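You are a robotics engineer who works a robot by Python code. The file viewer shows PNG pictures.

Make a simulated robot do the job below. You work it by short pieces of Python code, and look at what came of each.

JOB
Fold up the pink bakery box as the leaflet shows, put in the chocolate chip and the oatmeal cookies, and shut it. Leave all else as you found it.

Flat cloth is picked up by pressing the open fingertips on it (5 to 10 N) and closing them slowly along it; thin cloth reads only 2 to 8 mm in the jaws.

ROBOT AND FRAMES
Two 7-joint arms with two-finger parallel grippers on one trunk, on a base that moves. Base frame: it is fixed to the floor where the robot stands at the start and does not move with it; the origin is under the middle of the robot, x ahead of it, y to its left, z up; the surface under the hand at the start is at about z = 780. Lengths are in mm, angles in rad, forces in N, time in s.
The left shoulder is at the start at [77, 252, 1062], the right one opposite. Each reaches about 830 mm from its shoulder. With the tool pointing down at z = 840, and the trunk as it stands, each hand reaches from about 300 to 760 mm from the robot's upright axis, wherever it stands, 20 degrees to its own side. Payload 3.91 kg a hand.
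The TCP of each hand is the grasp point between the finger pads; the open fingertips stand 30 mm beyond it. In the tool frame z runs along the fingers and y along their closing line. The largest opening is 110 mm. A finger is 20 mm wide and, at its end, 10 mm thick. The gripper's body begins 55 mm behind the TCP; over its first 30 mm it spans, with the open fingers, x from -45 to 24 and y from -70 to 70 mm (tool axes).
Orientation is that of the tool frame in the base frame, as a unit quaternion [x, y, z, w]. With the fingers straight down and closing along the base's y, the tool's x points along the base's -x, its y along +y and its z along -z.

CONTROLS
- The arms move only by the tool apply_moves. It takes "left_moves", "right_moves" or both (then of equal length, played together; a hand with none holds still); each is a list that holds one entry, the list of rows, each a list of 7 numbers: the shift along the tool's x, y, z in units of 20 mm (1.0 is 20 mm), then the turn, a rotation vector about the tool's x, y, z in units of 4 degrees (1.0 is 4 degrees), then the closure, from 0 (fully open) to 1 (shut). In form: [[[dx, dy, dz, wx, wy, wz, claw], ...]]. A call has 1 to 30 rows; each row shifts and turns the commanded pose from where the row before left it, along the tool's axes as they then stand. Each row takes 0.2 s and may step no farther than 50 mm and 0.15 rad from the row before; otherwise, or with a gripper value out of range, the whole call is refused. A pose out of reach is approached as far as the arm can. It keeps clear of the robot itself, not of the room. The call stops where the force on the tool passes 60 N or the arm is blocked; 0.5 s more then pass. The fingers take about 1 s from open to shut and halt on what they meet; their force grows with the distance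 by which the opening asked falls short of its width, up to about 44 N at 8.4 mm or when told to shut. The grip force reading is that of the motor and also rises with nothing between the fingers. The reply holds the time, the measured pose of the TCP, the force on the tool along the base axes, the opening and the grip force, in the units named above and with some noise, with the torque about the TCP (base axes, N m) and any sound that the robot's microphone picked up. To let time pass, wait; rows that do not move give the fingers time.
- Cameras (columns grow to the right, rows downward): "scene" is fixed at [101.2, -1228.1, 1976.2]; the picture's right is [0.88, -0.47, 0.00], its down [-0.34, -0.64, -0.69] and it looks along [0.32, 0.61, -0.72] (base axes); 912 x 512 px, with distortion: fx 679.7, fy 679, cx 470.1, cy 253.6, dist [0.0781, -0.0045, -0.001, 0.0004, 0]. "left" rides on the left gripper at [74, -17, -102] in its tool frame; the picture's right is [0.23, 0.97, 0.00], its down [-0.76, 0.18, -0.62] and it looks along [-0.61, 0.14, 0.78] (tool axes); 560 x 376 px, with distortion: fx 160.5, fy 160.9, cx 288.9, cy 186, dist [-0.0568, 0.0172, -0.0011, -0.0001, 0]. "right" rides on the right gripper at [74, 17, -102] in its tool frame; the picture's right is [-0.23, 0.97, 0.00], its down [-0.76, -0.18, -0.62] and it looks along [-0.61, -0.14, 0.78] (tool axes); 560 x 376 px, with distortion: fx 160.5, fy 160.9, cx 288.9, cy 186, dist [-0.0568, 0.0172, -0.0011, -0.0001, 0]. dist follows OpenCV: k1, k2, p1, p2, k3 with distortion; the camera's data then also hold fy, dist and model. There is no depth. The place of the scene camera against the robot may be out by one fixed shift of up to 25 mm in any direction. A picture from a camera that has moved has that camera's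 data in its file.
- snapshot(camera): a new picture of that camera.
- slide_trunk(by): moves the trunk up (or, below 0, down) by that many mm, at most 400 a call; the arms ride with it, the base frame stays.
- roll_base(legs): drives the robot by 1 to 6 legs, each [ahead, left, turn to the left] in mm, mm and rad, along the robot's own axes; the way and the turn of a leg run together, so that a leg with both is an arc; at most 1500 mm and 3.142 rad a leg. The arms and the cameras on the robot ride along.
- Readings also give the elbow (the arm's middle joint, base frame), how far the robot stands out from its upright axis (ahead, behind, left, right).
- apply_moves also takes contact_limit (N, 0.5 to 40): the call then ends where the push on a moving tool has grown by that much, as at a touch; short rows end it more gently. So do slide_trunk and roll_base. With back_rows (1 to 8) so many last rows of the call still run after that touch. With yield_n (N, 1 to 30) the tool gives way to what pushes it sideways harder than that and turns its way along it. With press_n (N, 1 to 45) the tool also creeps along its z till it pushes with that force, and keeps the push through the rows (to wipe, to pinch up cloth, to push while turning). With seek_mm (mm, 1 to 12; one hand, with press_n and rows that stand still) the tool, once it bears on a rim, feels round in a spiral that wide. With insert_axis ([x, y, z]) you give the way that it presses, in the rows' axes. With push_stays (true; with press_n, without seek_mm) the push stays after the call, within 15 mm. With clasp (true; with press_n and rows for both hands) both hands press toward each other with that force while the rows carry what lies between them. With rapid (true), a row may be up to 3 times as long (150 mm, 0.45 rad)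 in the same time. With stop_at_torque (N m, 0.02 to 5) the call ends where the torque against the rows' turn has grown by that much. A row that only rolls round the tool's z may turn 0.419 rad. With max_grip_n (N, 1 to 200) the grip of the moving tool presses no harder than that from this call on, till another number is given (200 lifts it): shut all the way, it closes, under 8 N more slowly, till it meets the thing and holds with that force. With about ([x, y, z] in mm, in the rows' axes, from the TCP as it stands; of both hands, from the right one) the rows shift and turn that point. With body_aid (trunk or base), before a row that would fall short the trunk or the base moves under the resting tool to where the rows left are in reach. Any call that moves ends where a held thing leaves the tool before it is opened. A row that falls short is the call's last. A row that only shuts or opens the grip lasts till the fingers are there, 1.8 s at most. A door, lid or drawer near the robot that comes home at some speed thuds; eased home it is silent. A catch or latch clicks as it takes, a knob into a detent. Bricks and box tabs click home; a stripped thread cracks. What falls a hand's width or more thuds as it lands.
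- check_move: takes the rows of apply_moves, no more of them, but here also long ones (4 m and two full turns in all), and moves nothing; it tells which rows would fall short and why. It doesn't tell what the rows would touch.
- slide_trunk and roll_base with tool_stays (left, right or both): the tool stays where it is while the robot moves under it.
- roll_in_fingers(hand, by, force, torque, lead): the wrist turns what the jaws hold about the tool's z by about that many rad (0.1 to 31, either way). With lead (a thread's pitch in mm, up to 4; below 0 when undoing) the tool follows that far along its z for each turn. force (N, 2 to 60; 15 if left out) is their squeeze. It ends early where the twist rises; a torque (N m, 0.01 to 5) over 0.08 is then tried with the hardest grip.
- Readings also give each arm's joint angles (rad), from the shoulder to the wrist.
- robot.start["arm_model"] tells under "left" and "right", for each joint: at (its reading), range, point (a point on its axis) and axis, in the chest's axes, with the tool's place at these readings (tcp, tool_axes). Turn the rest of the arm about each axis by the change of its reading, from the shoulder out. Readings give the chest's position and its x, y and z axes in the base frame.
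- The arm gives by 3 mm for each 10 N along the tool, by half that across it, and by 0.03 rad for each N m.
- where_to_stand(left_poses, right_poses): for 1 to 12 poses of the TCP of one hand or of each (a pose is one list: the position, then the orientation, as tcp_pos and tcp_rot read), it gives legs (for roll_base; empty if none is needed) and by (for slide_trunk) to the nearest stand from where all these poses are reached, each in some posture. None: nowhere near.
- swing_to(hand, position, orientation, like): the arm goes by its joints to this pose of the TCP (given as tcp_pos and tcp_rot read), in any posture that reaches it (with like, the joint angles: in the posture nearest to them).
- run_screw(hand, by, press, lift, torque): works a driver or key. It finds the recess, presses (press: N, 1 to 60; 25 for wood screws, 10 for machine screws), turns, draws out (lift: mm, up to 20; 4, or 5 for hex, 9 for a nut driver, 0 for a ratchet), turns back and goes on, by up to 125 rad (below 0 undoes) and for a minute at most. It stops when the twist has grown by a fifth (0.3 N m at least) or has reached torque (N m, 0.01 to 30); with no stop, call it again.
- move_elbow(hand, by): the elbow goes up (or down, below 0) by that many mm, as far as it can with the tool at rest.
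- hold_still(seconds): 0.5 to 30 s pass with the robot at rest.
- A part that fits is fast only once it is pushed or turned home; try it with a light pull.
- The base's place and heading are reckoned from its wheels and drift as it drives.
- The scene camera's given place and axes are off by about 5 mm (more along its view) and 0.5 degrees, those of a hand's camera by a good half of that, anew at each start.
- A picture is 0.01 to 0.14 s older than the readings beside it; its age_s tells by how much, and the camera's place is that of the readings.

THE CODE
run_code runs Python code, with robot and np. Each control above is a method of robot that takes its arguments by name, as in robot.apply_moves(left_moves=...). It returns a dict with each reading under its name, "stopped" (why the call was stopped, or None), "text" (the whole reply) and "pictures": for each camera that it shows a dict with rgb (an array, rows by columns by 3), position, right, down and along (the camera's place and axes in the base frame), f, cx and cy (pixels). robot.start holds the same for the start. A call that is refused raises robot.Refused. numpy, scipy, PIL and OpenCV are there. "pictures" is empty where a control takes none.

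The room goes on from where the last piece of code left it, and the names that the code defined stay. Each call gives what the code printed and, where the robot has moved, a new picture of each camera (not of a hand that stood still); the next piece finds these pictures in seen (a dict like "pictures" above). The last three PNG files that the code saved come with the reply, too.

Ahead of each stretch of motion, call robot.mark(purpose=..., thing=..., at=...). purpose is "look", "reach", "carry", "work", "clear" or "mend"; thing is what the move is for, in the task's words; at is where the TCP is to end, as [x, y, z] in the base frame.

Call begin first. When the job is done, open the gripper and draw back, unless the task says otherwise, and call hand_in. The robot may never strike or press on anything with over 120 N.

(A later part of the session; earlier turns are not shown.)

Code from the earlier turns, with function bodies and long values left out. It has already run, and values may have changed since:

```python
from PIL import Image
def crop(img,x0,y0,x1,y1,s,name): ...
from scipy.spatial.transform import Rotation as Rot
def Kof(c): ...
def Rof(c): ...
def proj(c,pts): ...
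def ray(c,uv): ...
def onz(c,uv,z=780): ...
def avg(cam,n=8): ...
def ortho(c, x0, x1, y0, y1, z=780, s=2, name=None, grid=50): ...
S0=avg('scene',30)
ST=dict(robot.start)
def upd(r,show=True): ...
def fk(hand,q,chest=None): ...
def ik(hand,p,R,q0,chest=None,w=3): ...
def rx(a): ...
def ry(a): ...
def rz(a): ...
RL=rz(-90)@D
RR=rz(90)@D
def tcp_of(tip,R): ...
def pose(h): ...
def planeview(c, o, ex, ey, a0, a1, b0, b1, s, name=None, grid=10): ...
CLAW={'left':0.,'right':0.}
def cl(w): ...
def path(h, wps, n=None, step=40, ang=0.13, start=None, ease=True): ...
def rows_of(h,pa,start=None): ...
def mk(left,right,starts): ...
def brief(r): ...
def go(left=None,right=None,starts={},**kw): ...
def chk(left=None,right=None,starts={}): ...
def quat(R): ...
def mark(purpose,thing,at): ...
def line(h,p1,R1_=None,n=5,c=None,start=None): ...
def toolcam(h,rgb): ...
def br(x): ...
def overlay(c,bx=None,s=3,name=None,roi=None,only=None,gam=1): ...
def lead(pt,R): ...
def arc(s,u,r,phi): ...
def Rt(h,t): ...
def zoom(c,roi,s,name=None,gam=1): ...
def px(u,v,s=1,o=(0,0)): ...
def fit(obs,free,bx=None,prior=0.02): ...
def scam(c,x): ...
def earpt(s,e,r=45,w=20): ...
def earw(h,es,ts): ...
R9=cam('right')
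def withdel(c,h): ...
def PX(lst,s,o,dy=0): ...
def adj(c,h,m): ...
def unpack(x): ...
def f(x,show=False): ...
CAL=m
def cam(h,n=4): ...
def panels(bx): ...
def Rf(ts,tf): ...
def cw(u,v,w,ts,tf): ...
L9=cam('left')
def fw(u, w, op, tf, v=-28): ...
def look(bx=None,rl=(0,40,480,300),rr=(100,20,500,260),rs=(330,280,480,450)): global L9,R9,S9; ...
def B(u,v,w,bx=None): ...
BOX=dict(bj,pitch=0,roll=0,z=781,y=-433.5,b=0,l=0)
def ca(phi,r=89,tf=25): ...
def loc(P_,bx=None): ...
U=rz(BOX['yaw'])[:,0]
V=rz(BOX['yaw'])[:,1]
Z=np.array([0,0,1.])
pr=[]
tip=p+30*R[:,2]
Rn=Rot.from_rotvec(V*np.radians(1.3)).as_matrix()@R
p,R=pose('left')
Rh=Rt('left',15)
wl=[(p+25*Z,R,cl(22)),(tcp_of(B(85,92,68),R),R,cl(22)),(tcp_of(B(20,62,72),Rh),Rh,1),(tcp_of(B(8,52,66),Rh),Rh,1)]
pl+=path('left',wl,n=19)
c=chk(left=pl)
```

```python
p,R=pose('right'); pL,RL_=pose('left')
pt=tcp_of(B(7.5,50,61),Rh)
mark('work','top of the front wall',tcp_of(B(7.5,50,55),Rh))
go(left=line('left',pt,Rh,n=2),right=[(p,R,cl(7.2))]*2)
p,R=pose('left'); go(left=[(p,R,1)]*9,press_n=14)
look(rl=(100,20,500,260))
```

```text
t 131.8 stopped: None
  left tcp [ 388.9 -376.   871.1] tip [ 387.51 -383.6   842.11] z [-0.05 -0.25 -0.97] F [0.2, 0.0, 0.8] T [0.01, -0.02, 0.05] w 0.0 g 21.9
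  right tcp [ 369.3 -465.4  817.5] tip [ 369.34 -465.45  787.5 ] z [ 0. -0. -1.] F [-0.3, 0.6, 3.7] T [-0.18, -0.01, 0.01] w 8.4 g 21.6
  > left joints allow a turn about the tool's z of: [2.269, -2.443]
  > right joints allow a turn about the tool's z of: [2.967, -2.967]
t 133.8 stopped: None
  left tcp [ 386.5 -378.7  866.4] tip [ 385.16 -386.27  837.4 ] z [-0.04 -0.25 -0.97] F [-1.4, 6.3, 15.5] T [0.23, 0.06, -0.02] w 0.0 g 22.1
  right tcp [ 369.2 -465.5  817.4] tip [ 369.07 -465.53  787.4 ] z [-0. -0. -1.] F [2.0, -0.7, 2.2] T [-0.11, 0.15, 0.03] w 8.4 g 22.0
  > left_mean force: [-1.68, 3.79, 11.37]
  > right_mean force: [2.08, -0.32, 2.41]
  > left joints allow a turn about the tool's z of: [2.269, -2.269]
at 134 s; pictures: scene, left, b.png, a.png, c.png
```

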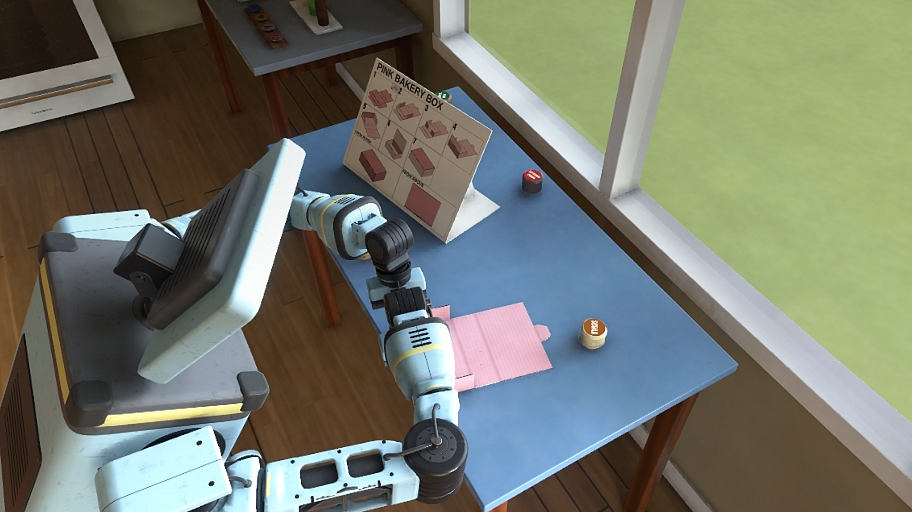

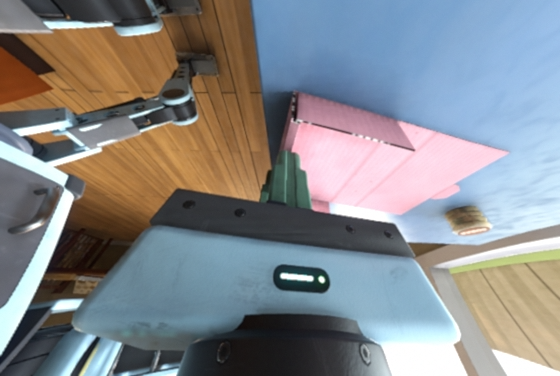

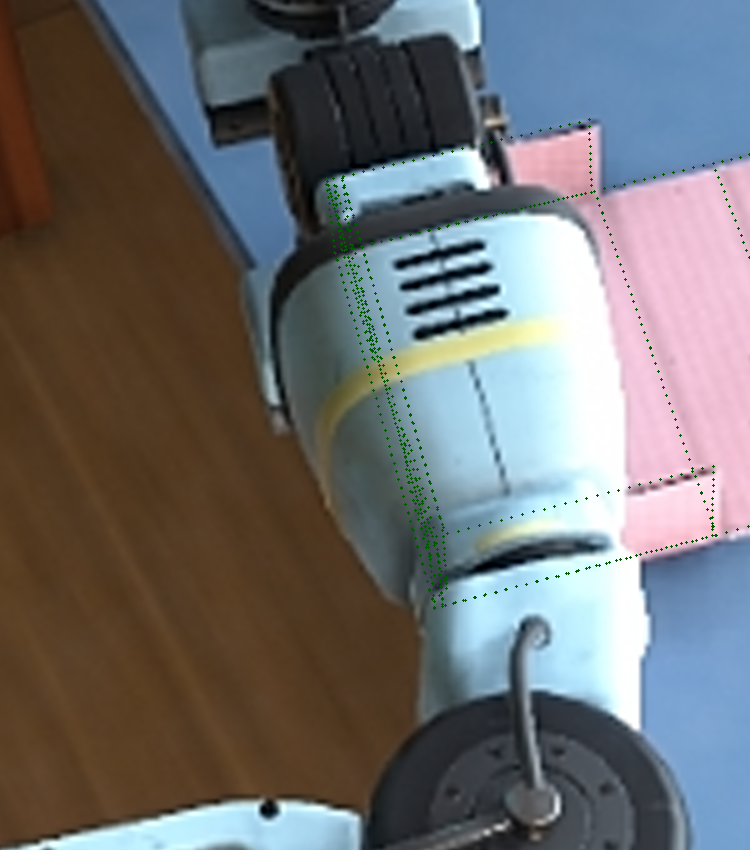

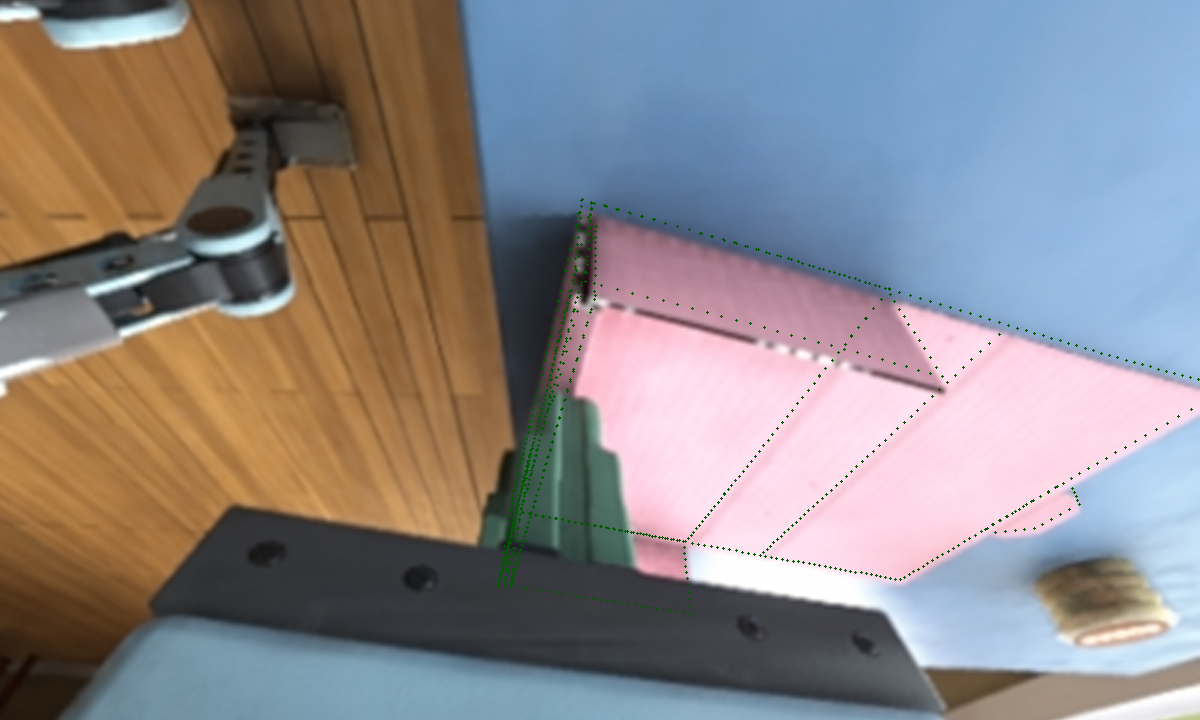

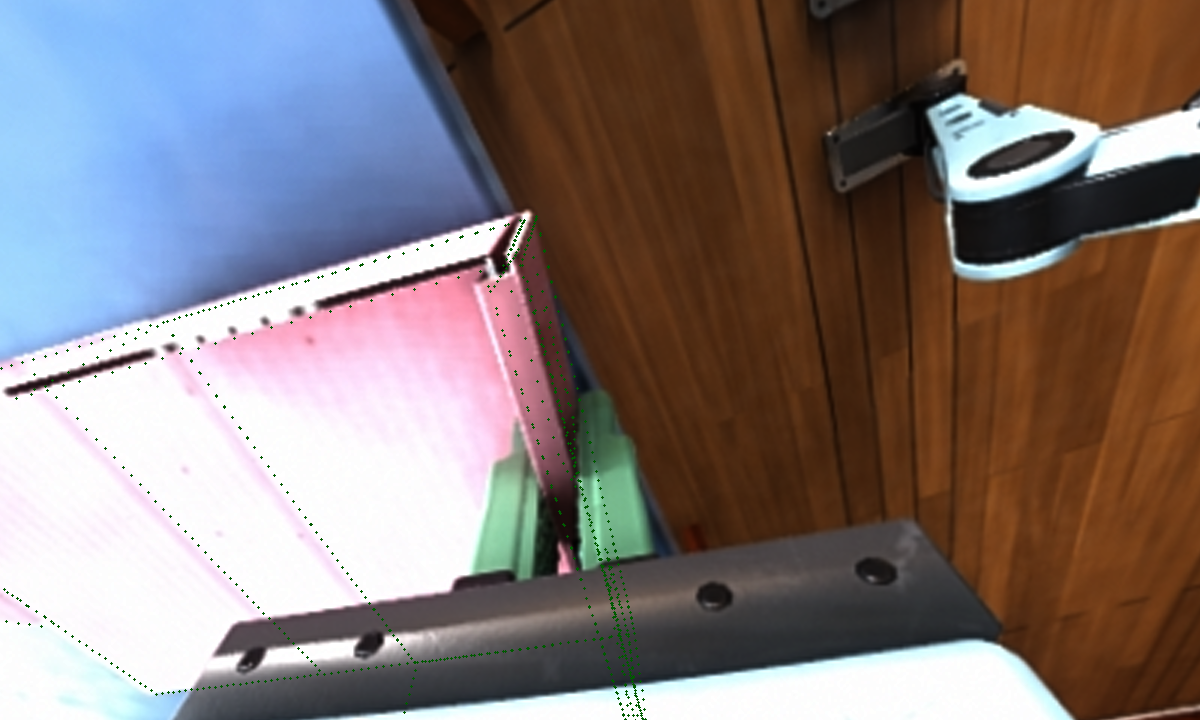

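```python
p,R=pose('right'); mark('work','inner front wall of the box',p)
r=go(right=[(p,R,cl(12))]*3)
print(r['text'])
Rprev=R9; Lprev=L9
look(rl=(100,20,500,260))
Image.fromarray(np.hstack([zoom(c,(245,80,305,160),10,gam=2) for c in(Rprev,R9)])).save('b.png')
```

```text
t 134.6 stopped: None
  left tcp [ 386.8 -378.8  864.8] tip [ 385.63 -386.3   835.78] z [-0.04 -0.25 -0.97] F [2.3, 5.0, 11.1] T [0.19, -0.04, 0.01] w 0.0 g 21.6
  right tcp [ 368.1 -465.8  820.4] tip [ 367.97 -465.83  790.4 ] z [-0. -0. -1.] F [0.6, 0.0, 0.9] T [0.01, -0.01, -0.01] w 12.3 g 0.0
  > left_mean force: [-0.12, 4.91, 12.9]
  > right_mean force: [1.02, -0.61, 0.3]
  > right joints allow a turn about the tool's z of: [2.967, -2.967]
  > heard: click, click
clock: 134.6
left_tcp_pos: [386.8, -378.8, 864.8]
left_tcp_rot: [0.76, 0.637, -0.096, 0.084]
left_force: [2.3, 5.0, 11.1]
left_mean force: [-0.12, 4.91, 12.9]
left_ft_torque: [0.19, -0.04, 0.01]
left_gripper_width: 0.0
left_grasp_force: 21.6
left_joint angles: [1.85, 0.424, -1.239, 1.686, 1.471, -1.588, -0.572]
left_elbow: [250.3, -67.9, 983.8]
right_tcp_pos: [368.1, -465.8, 820.4]
right_tcp_rot: [-0.641, 0.768, 0.001, -0.002]
right_force: [0.6, 0.0, 0.9]
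right_mean force: [1.02, -0.61, 0.3]
right_ft_torque: [0.01, -0.01, -0.01]
right_gripper_width: 12.3
right_grasp_force: 0.0
right_joint angles: [2.009, 0.333, -1.578, 1.7, 1.45, -1.538, 0.014]
right_elbow: [286.0, -759.9, 1020.4]
right joints allow a turn about the tool's z of: [2.967, -2.967]
trunk travel left (down, up): [-326.0, 189.0]
robot x, y, heading: [-120.9, -443.2, 0.031]
stands out: [576.0, 312.0, 435.0, 389.0]
chest position: [-61.4, -442.9, 1073.2]
chest axes: [[0.8458, 0.0295, -0.5326], [-0.035, 0.9994, -0.0003], [0.5323, 0.0189, 0.8464]]
heard: click, click
at 135 s; pictures: scene, right, a.png, c.png, b.png
```

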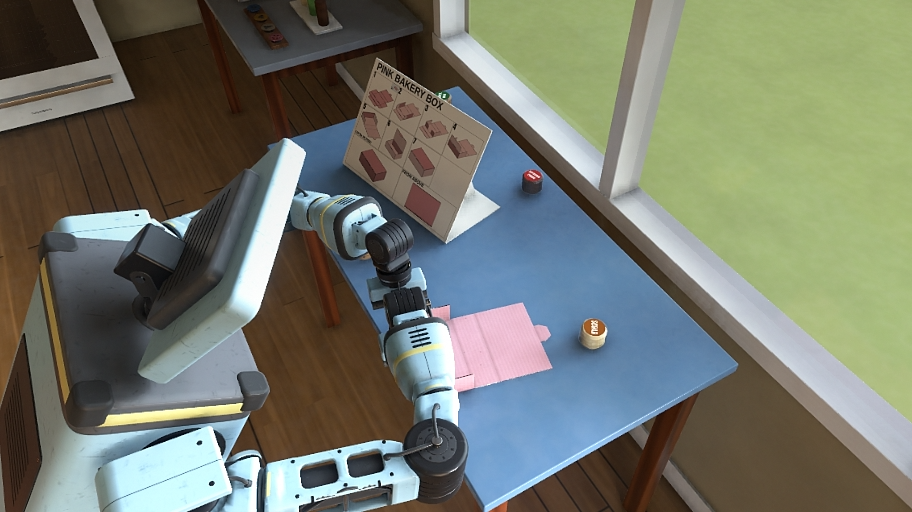

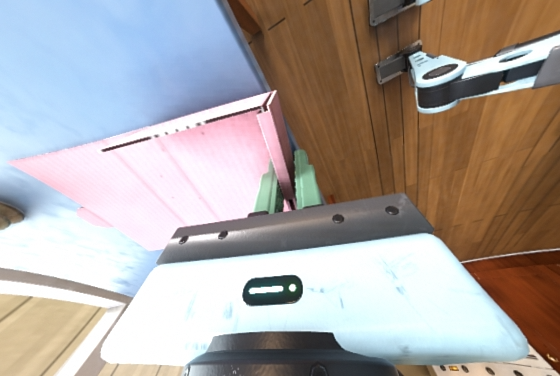

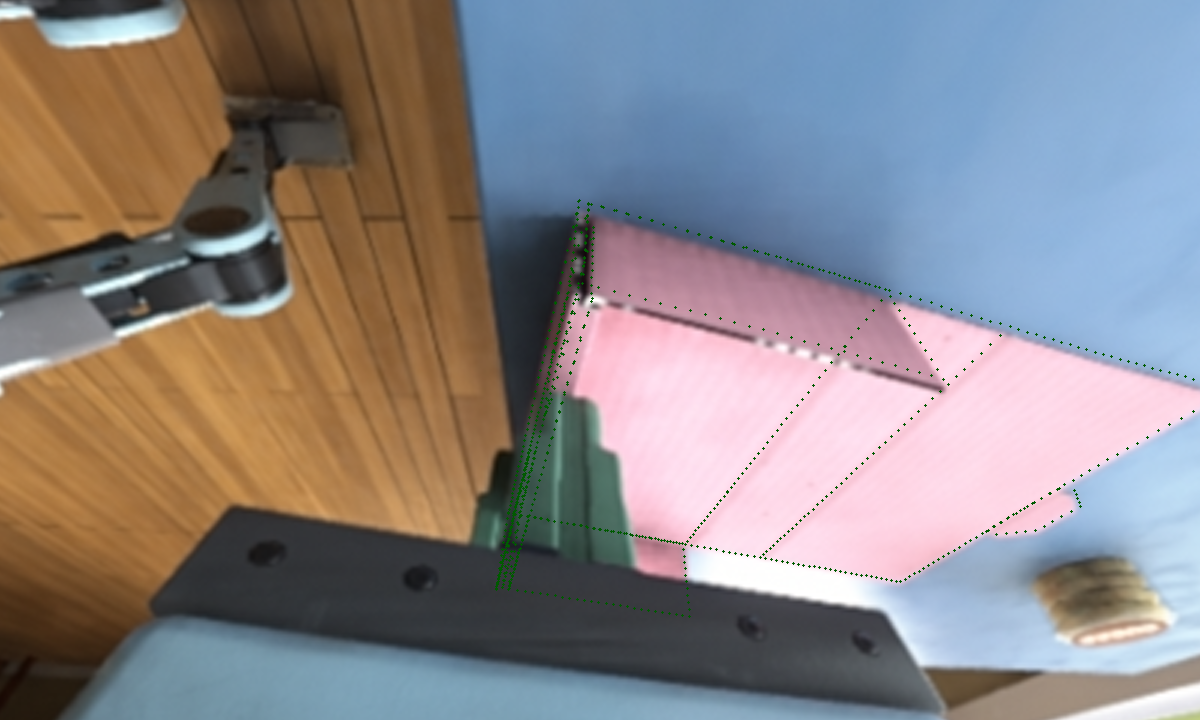

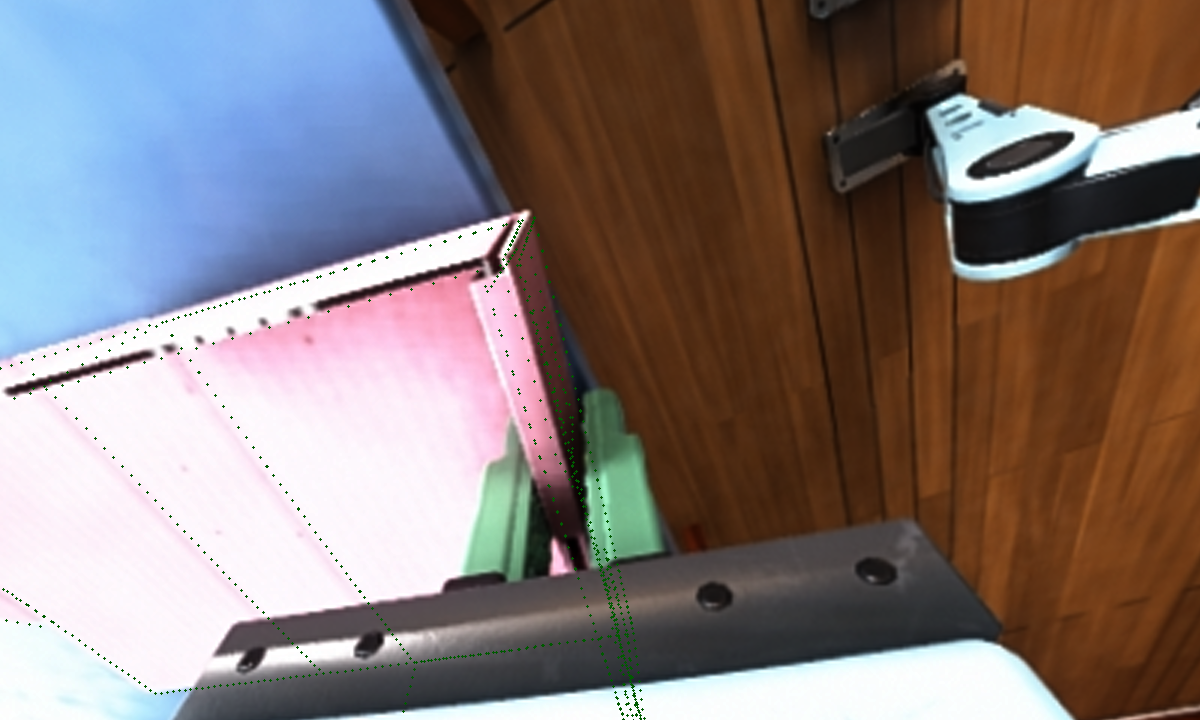

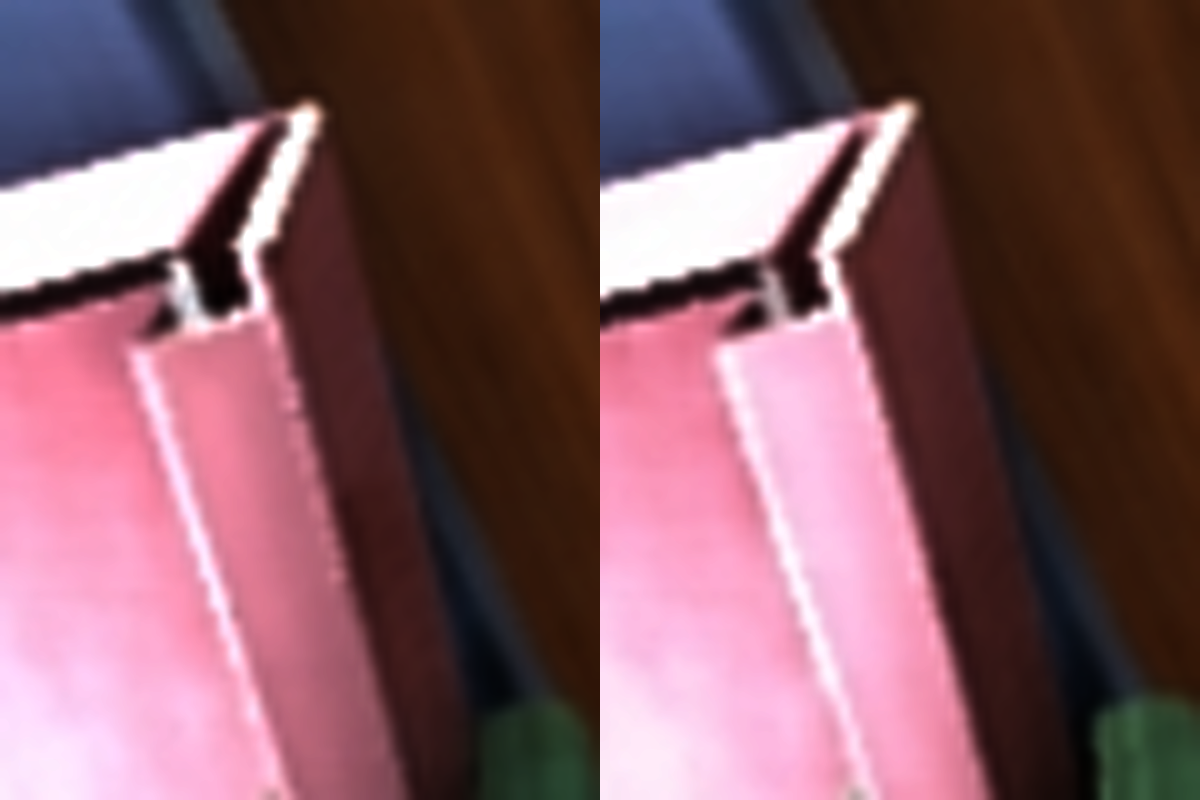

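```python
S11=cam('scene',8)
ortho(S11,320,820,-850,-300,z=780,s=2,name='a.png')
S0c=scam(S0,CAL['scene'])
for z in(820,825,830): print(z,onz(S0c,[[593.8,326.5],[533.3,175],[442.5,96],[363,239]],z))
print(onz(S0c,[[446.4,243.6],[342.4,163.4],[500.5,207]],780))
```

```text
820 [[ 750.64 -548.85  820.  ]
 [ 889.54  -67.97  820.  ]
 [ 833.81  361.88  820.  ]
 [ 411.16  -87.76  820.  ]]
825 [[ 747.88 -551.7   825.  ]
 [ 886.16  -72.93  825.  ]
 [ 830.68  355.05  825.  ]
 [ 409.88  -92.63  825.  ]]
830 [[ 745.11 -554.56  830.  ]
 [ 882.79  -77.88  830.  ]
 [ 827.55  348.21  830.  ]
 [ 408.59  -97.5   830.  ]]
[[ 596.19 -154.63  780.  ]
 [ 476.01  247.61  780.  ]
 [ 776.84  -99.29  780.  ]]
at 135 s; pictures: a.png
```

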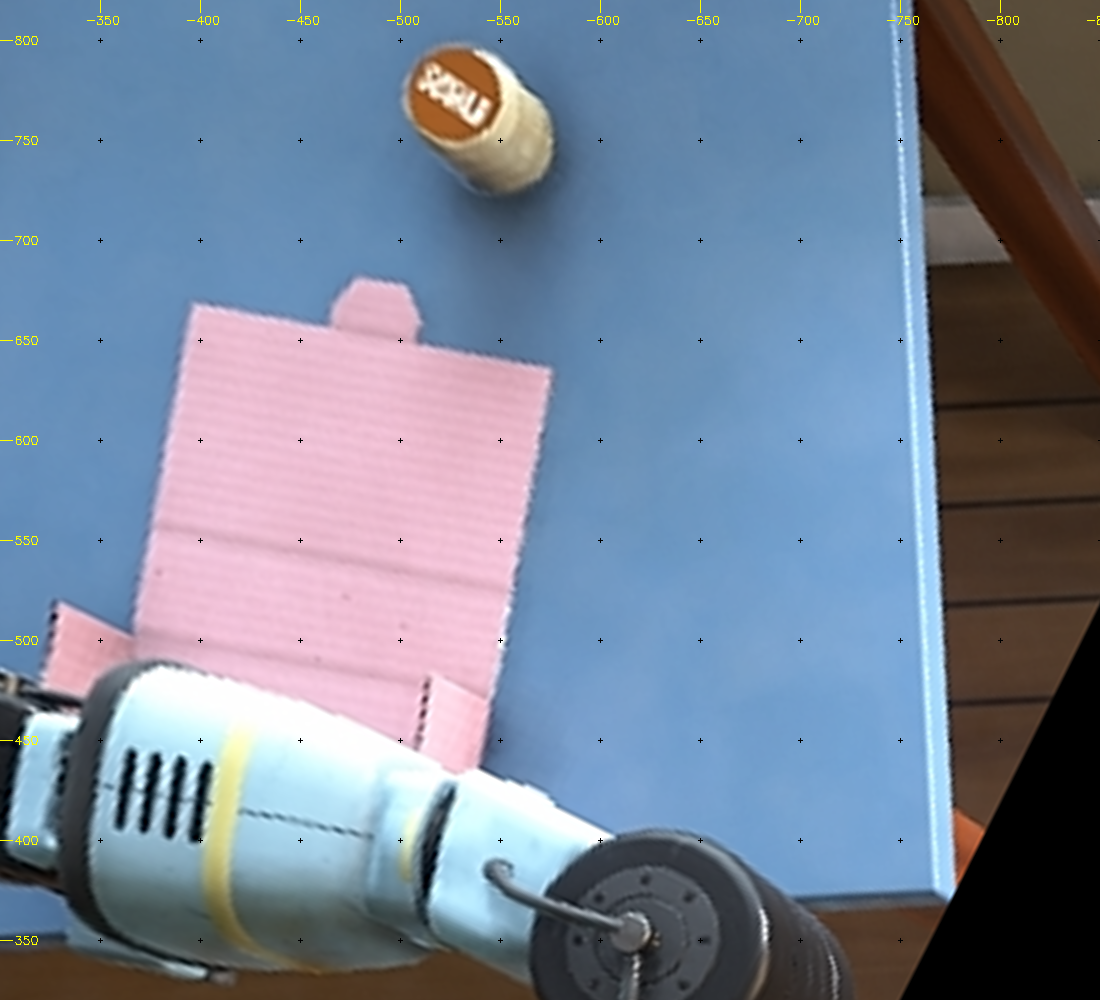

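```python
pL,RL_=pose('left'); Rh=rz(2.7)@rx(-15)@RL
pl=path('left',[(pL-25*RL_[:,2],RL_,1),(tcp_of([410,-315,895],Rh),Rh,cl(70))],n=7)
mark('clear','front wall of the box',pl[-1][0]); go(left=pl)
Lc=cam('left'); Rc=cam('right')
zoom(Lc,(180,120,460,260),4,'a.png'); zoom(Rc,(200,70,340,200),6,'c.png',gam=2)
BOX.update(x=370.3,y=-433,yaw=-10.3)
p,R=pose('right'); pb=loc(p); Rb=rz(-BOX['yaw'])@R; print(pb)
def carry(x,y,yaw,dz): return (B(*pb,dict(BOX,x=x,y=y,yaw=yaw))+dz*Z,rz(yaw)@Rb,1)
wc=[carry(378,-435,-14,2.5),carry(402,-443,-36,3),carry(438,-462,-60,3),carry(484,-496,-84,2.5),carry(490,-501,-87.3,0)]
pr=path('right',wc); print(len(pr)); c=chk(right=pr)
for a,b_,_ in pr:
    yaw=np.degrees(np.arctan2(*(b_@Rb.T)[[1,0],0])); o_=a-rz(yaw)@pb; P_=panels(dict(BOX,x=o_[0],y=o_[1],yaw=yaw))
    print(round(np.min(np.linalg.norm(np.vstack([P_['lid'],P_['tab']])[:,:2]-[750,-550],axis=1))),end=' ')
```

```text
t 136.5 stopped: None
  left tcp [ 409.5 -305.5  917.1] tip [ 409.83 -313.48  888.18] z [ 0.01 -0.27 -0.96] F [0.4, 0.2, 0.7] T [0.0, 0.02, 0.01] w 69.9 g 0.1
  right tcp [ 368.6 -466.1  820.4] tip [ 368.47 -466.13  790.4 ] z [-0. -0. -1.] F [0.9, 0.5, -0.6] T [0.01, 0.01, 0.01] w 12.3 g 0.0
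  > left joints allow a turn about the tool's z of: [2.443, -3.491]
[  4.25 -32.87  39.4 ]
13
every row is in reach
78 71 72 75 65 79 108 142 154 164 176 188 199
at 136 s; pictures: scene, left, a.png, c.png
```

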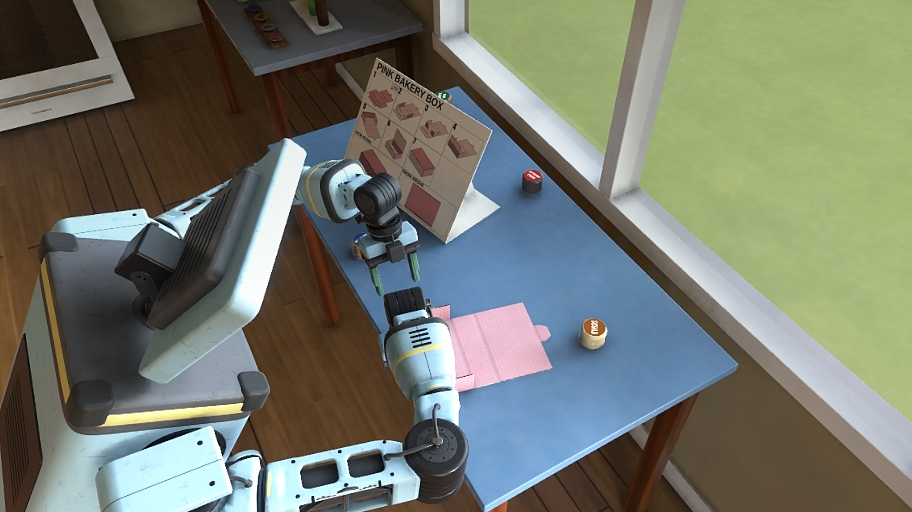

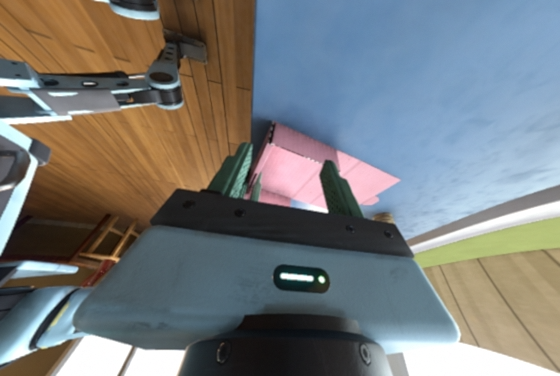

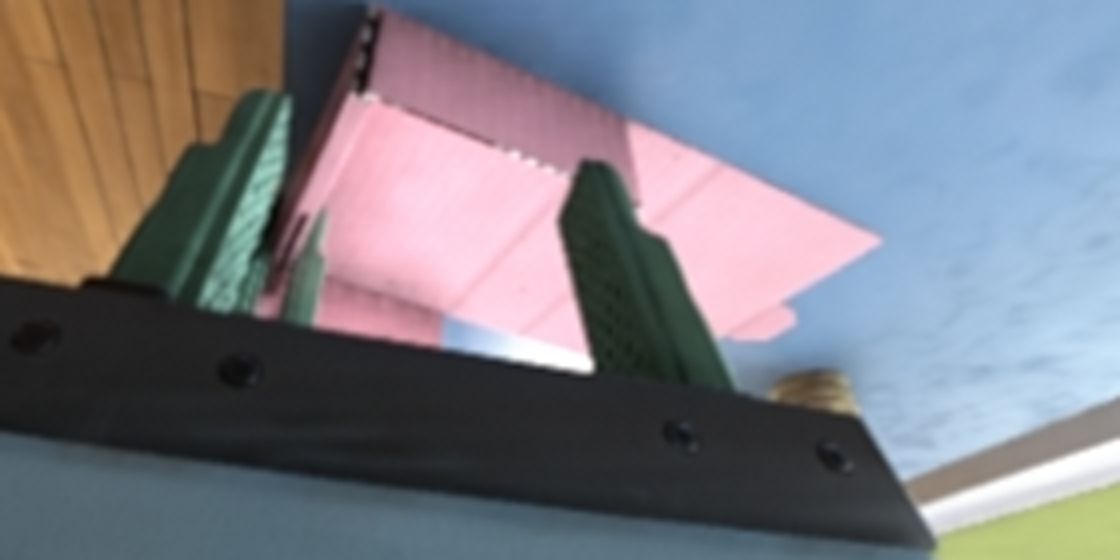

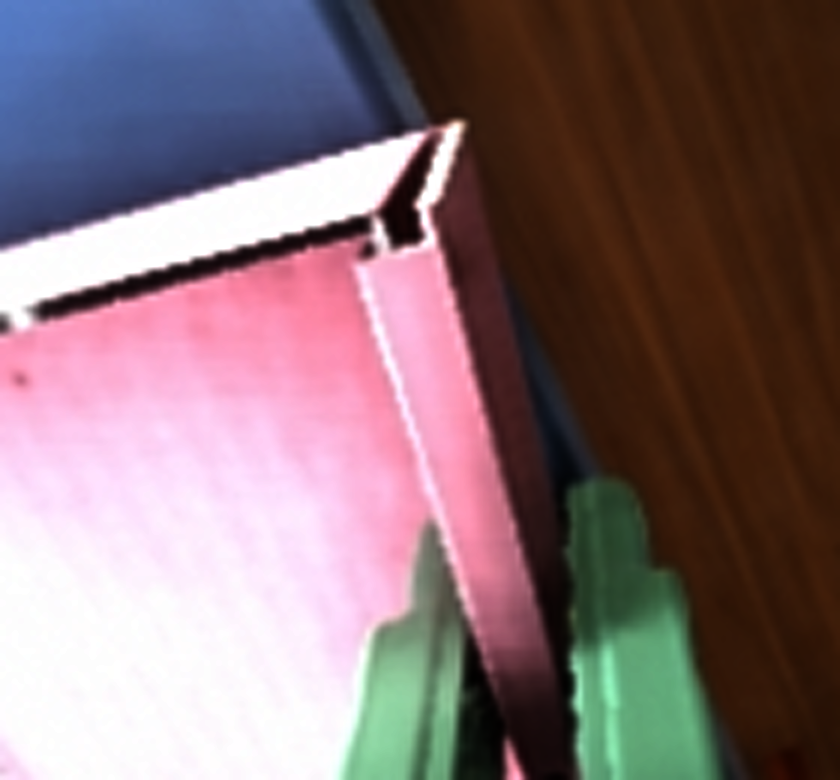

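```python
mark('carry','pink bakery box',wc[-1][0])
go(right=[(p,R,1)],max_grip_n=15)
go(right=path('right',wc,n=17))
BOX.update(x=490,y=-501,yaw=-87.3)
look(rl=(100,20,500,260),rr=(0,0,460,260),rs=(420,300,600,470))
```

```text
t 137.8 stopped: None
  left tcp [ 409.5 -305.8  916.7] tip [ 409.87 -313.74  887.77] z [ 0.01 -0.26 -0.96] F [-0.9, 0.0, 1.3] T [0.01, 0.01, 0.0] w 69.9 g 0.1
  right tcp [ 367.7 -465.4  819.9] tip [ 367.57 -465.43  789.9 ] z [-0. -0. -1.] F [0.5, 0.3, 0.2] T [-0.02, -0.01, -0.04] w 8.1 g 28.2
  > left_mean force: [0.18, -0.26, 0.11]
  > right_mean force: [-0.39, 0.11, -0.05]
  > right joints allow a turn about the tool's z of: [2.967, -2.967]
t 141.7 stopped: None
  left tcp [ 409.9 -306.3  917.5] tip [ 410.27 -314.24  888.57] z [ 0.01 -0.26 -0.96] F [-0.4, -0.7, -0.1] T [0.01, 0.0, 0.02] w 69.9 g 0.0
  right tcp [ 456.3 -507.2  820.9] tip [ 456.48 -507.02  790.9 ] z [ 0.01  0.01 -1.  ] F [-0.1, 0.0, -0.1] T [0.01, 0.01, 0.0] w 8.1 g 28.7
  > right joints allow a turn about the tool's z of: [1.92, -4.014]
at 142 s; pictures: scene, right, b.png, a.png, c.png
```

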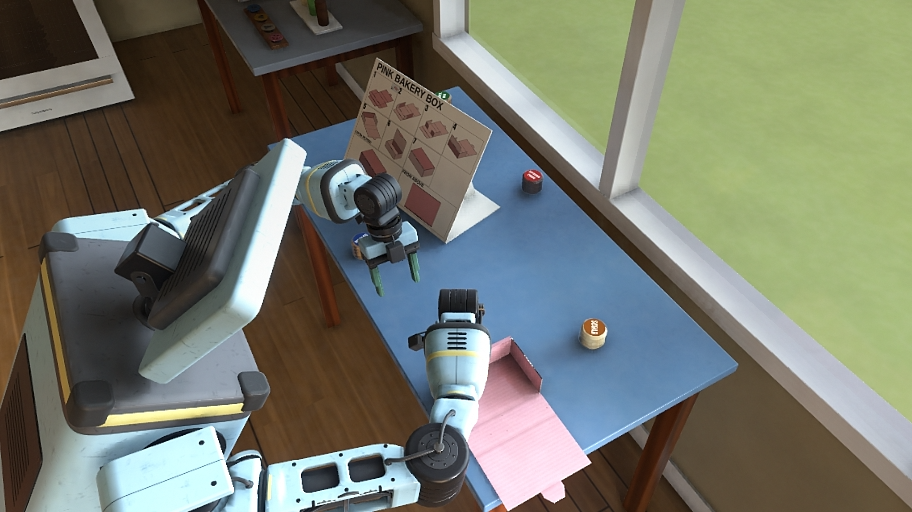

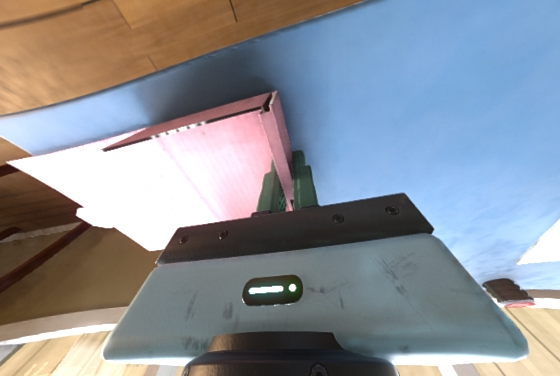

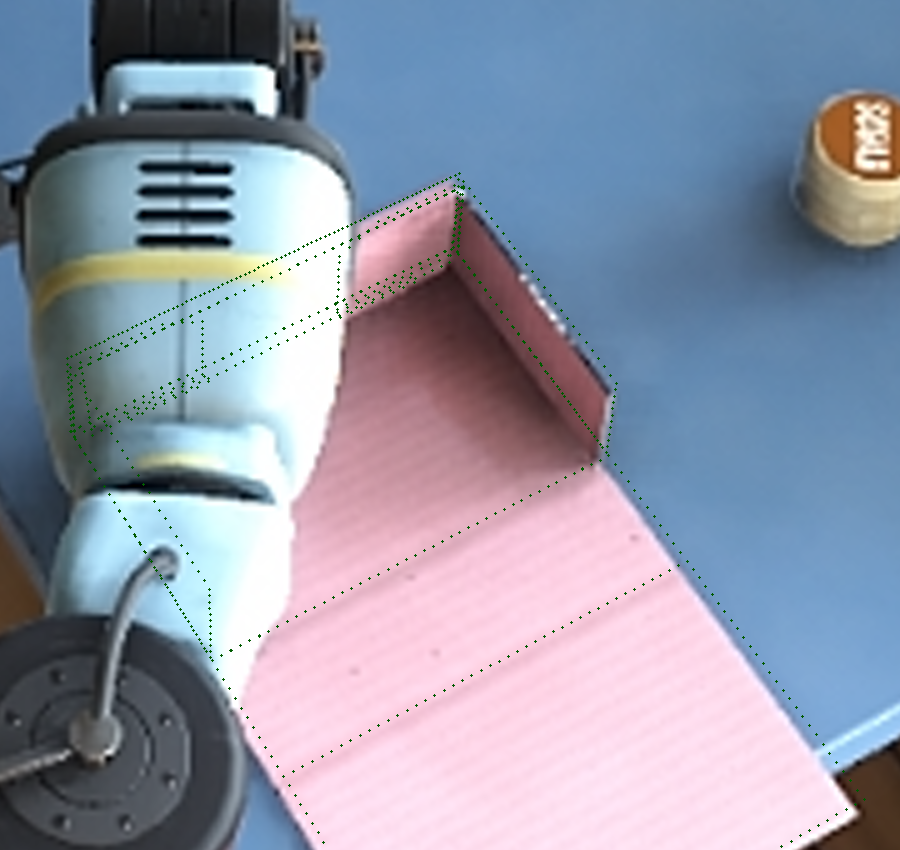

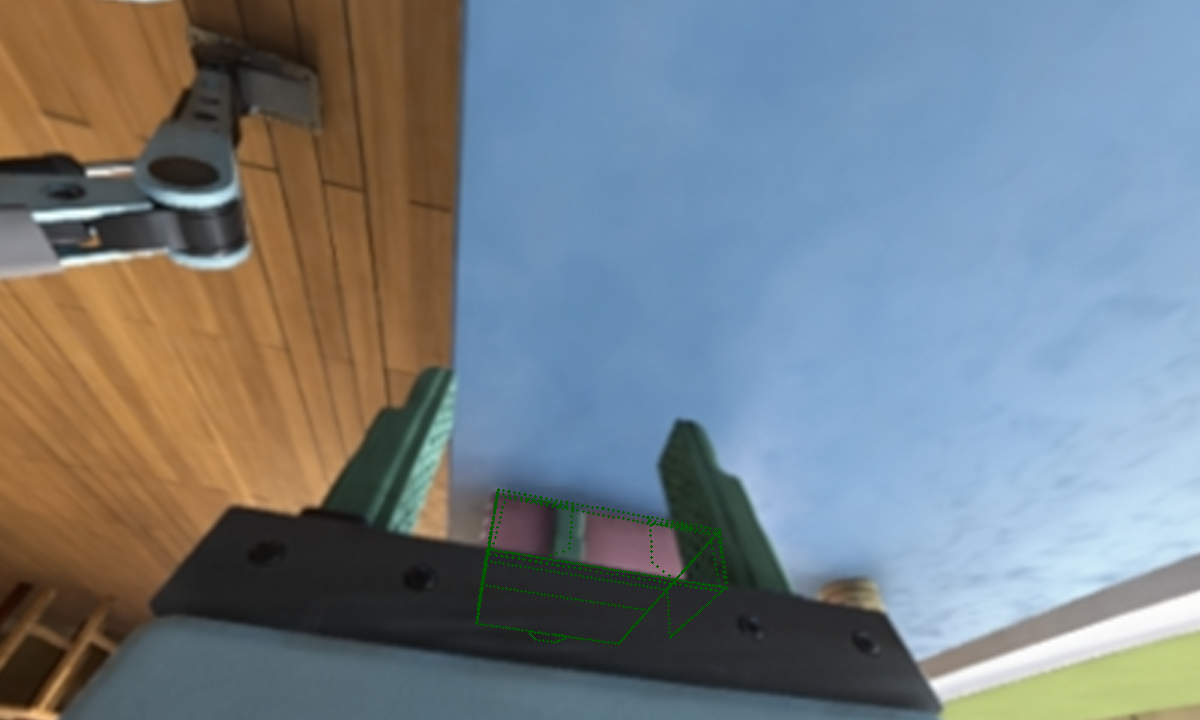

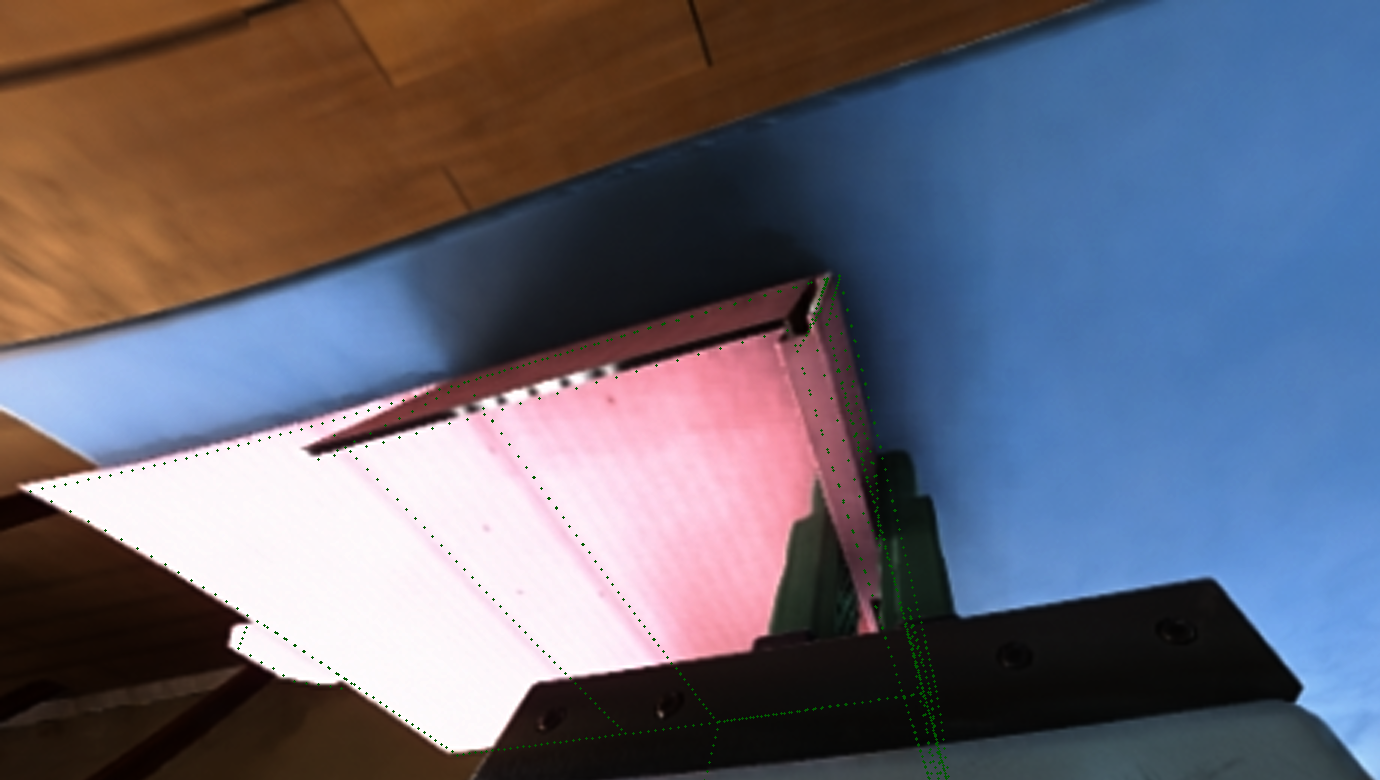

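```python
BOX.update(x=488.5,y=-502.5,yaw=-87.6)
p,R=pose('right'); YT=rz(2.4); Rr=YT@rx(35)@RR; Rh=YT@rx(-15)@RL
CLAW['right']=cl(28)
pr=[(p,R,cl(28))]+path('right',[(p+30*Z,R,cl(28)),(p+[0,-6,58],R,cl(28)),(tcp_of([430,-670,862],Rr),Rr,1)],n=20)
pl=path('left',[(tcp_of([425,-500,870],Rh),Rh,cl(70))],n=14)
pL=pose('left'); pl=[(pL[0],pL[1],cl(70))]*7+pl
c=chk(left=pl,right=pr)
if 'every row' in c['text']:
    mark('reach','lid tab of the box',pr[-1][0]+[75,-188,0]); go(left=pl,right=pr)
    r=robot.roll_base(legs=[[70,-190,0]]); upd(r,False); brief(r); print(ST['robot x, y, heading'])
look(rl=(60,0,520,260),rr=(60,20,500,260),rs=(420,320,620,512))
```

```text
every row is in reach
t 146.6 stopped: None
  left tcp [ 426.8 -494.1  899.8] tip [ 426.84 -501.88  870.83] z [ 0.   -0.26 -0.97] F [-0.7, 0.2, -0.3] T [0.0, -0.05, 0.01] w 69.9 g 0.1
  right tcp [ 432.3 -687.4  883.8] tip [ 431.75 -670.13  859.28] z [-0.02  0.58 -0.82] F [0.8, -0.9, -1.0] T [0.03, 0.0, 0.0] w 0.0 g 0.1
  > left joints allow a turn about the tool's z of: [2.618, -3.491]
  > right joints allow a turn about the tool's z of: [4.014, -1.92]
t 149.1 stopped: None
  left tcp [ 502.4 -676.6  898.6] tip [ 502.48 -684.34  869.62] z [ 0.   -0.26 -0.97] F [0.1, -0.2, -0.3] T [0.0, -0.01, 0.01] w 69.9 g 0.1
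  right tcp [ 506.9 -870.1  883.6] tip [ 506.32 -852.81  859.09] z [-0.02  0.58 -0.82] F [0.2, -0.6, 0.6] T [0.0, -0.03, 0.0] w 0.0 g 0.1
[-46.2, -626.9, 0.031]
at 149 s; pictures: scene, right, left, b.png, a.png, c.png
```

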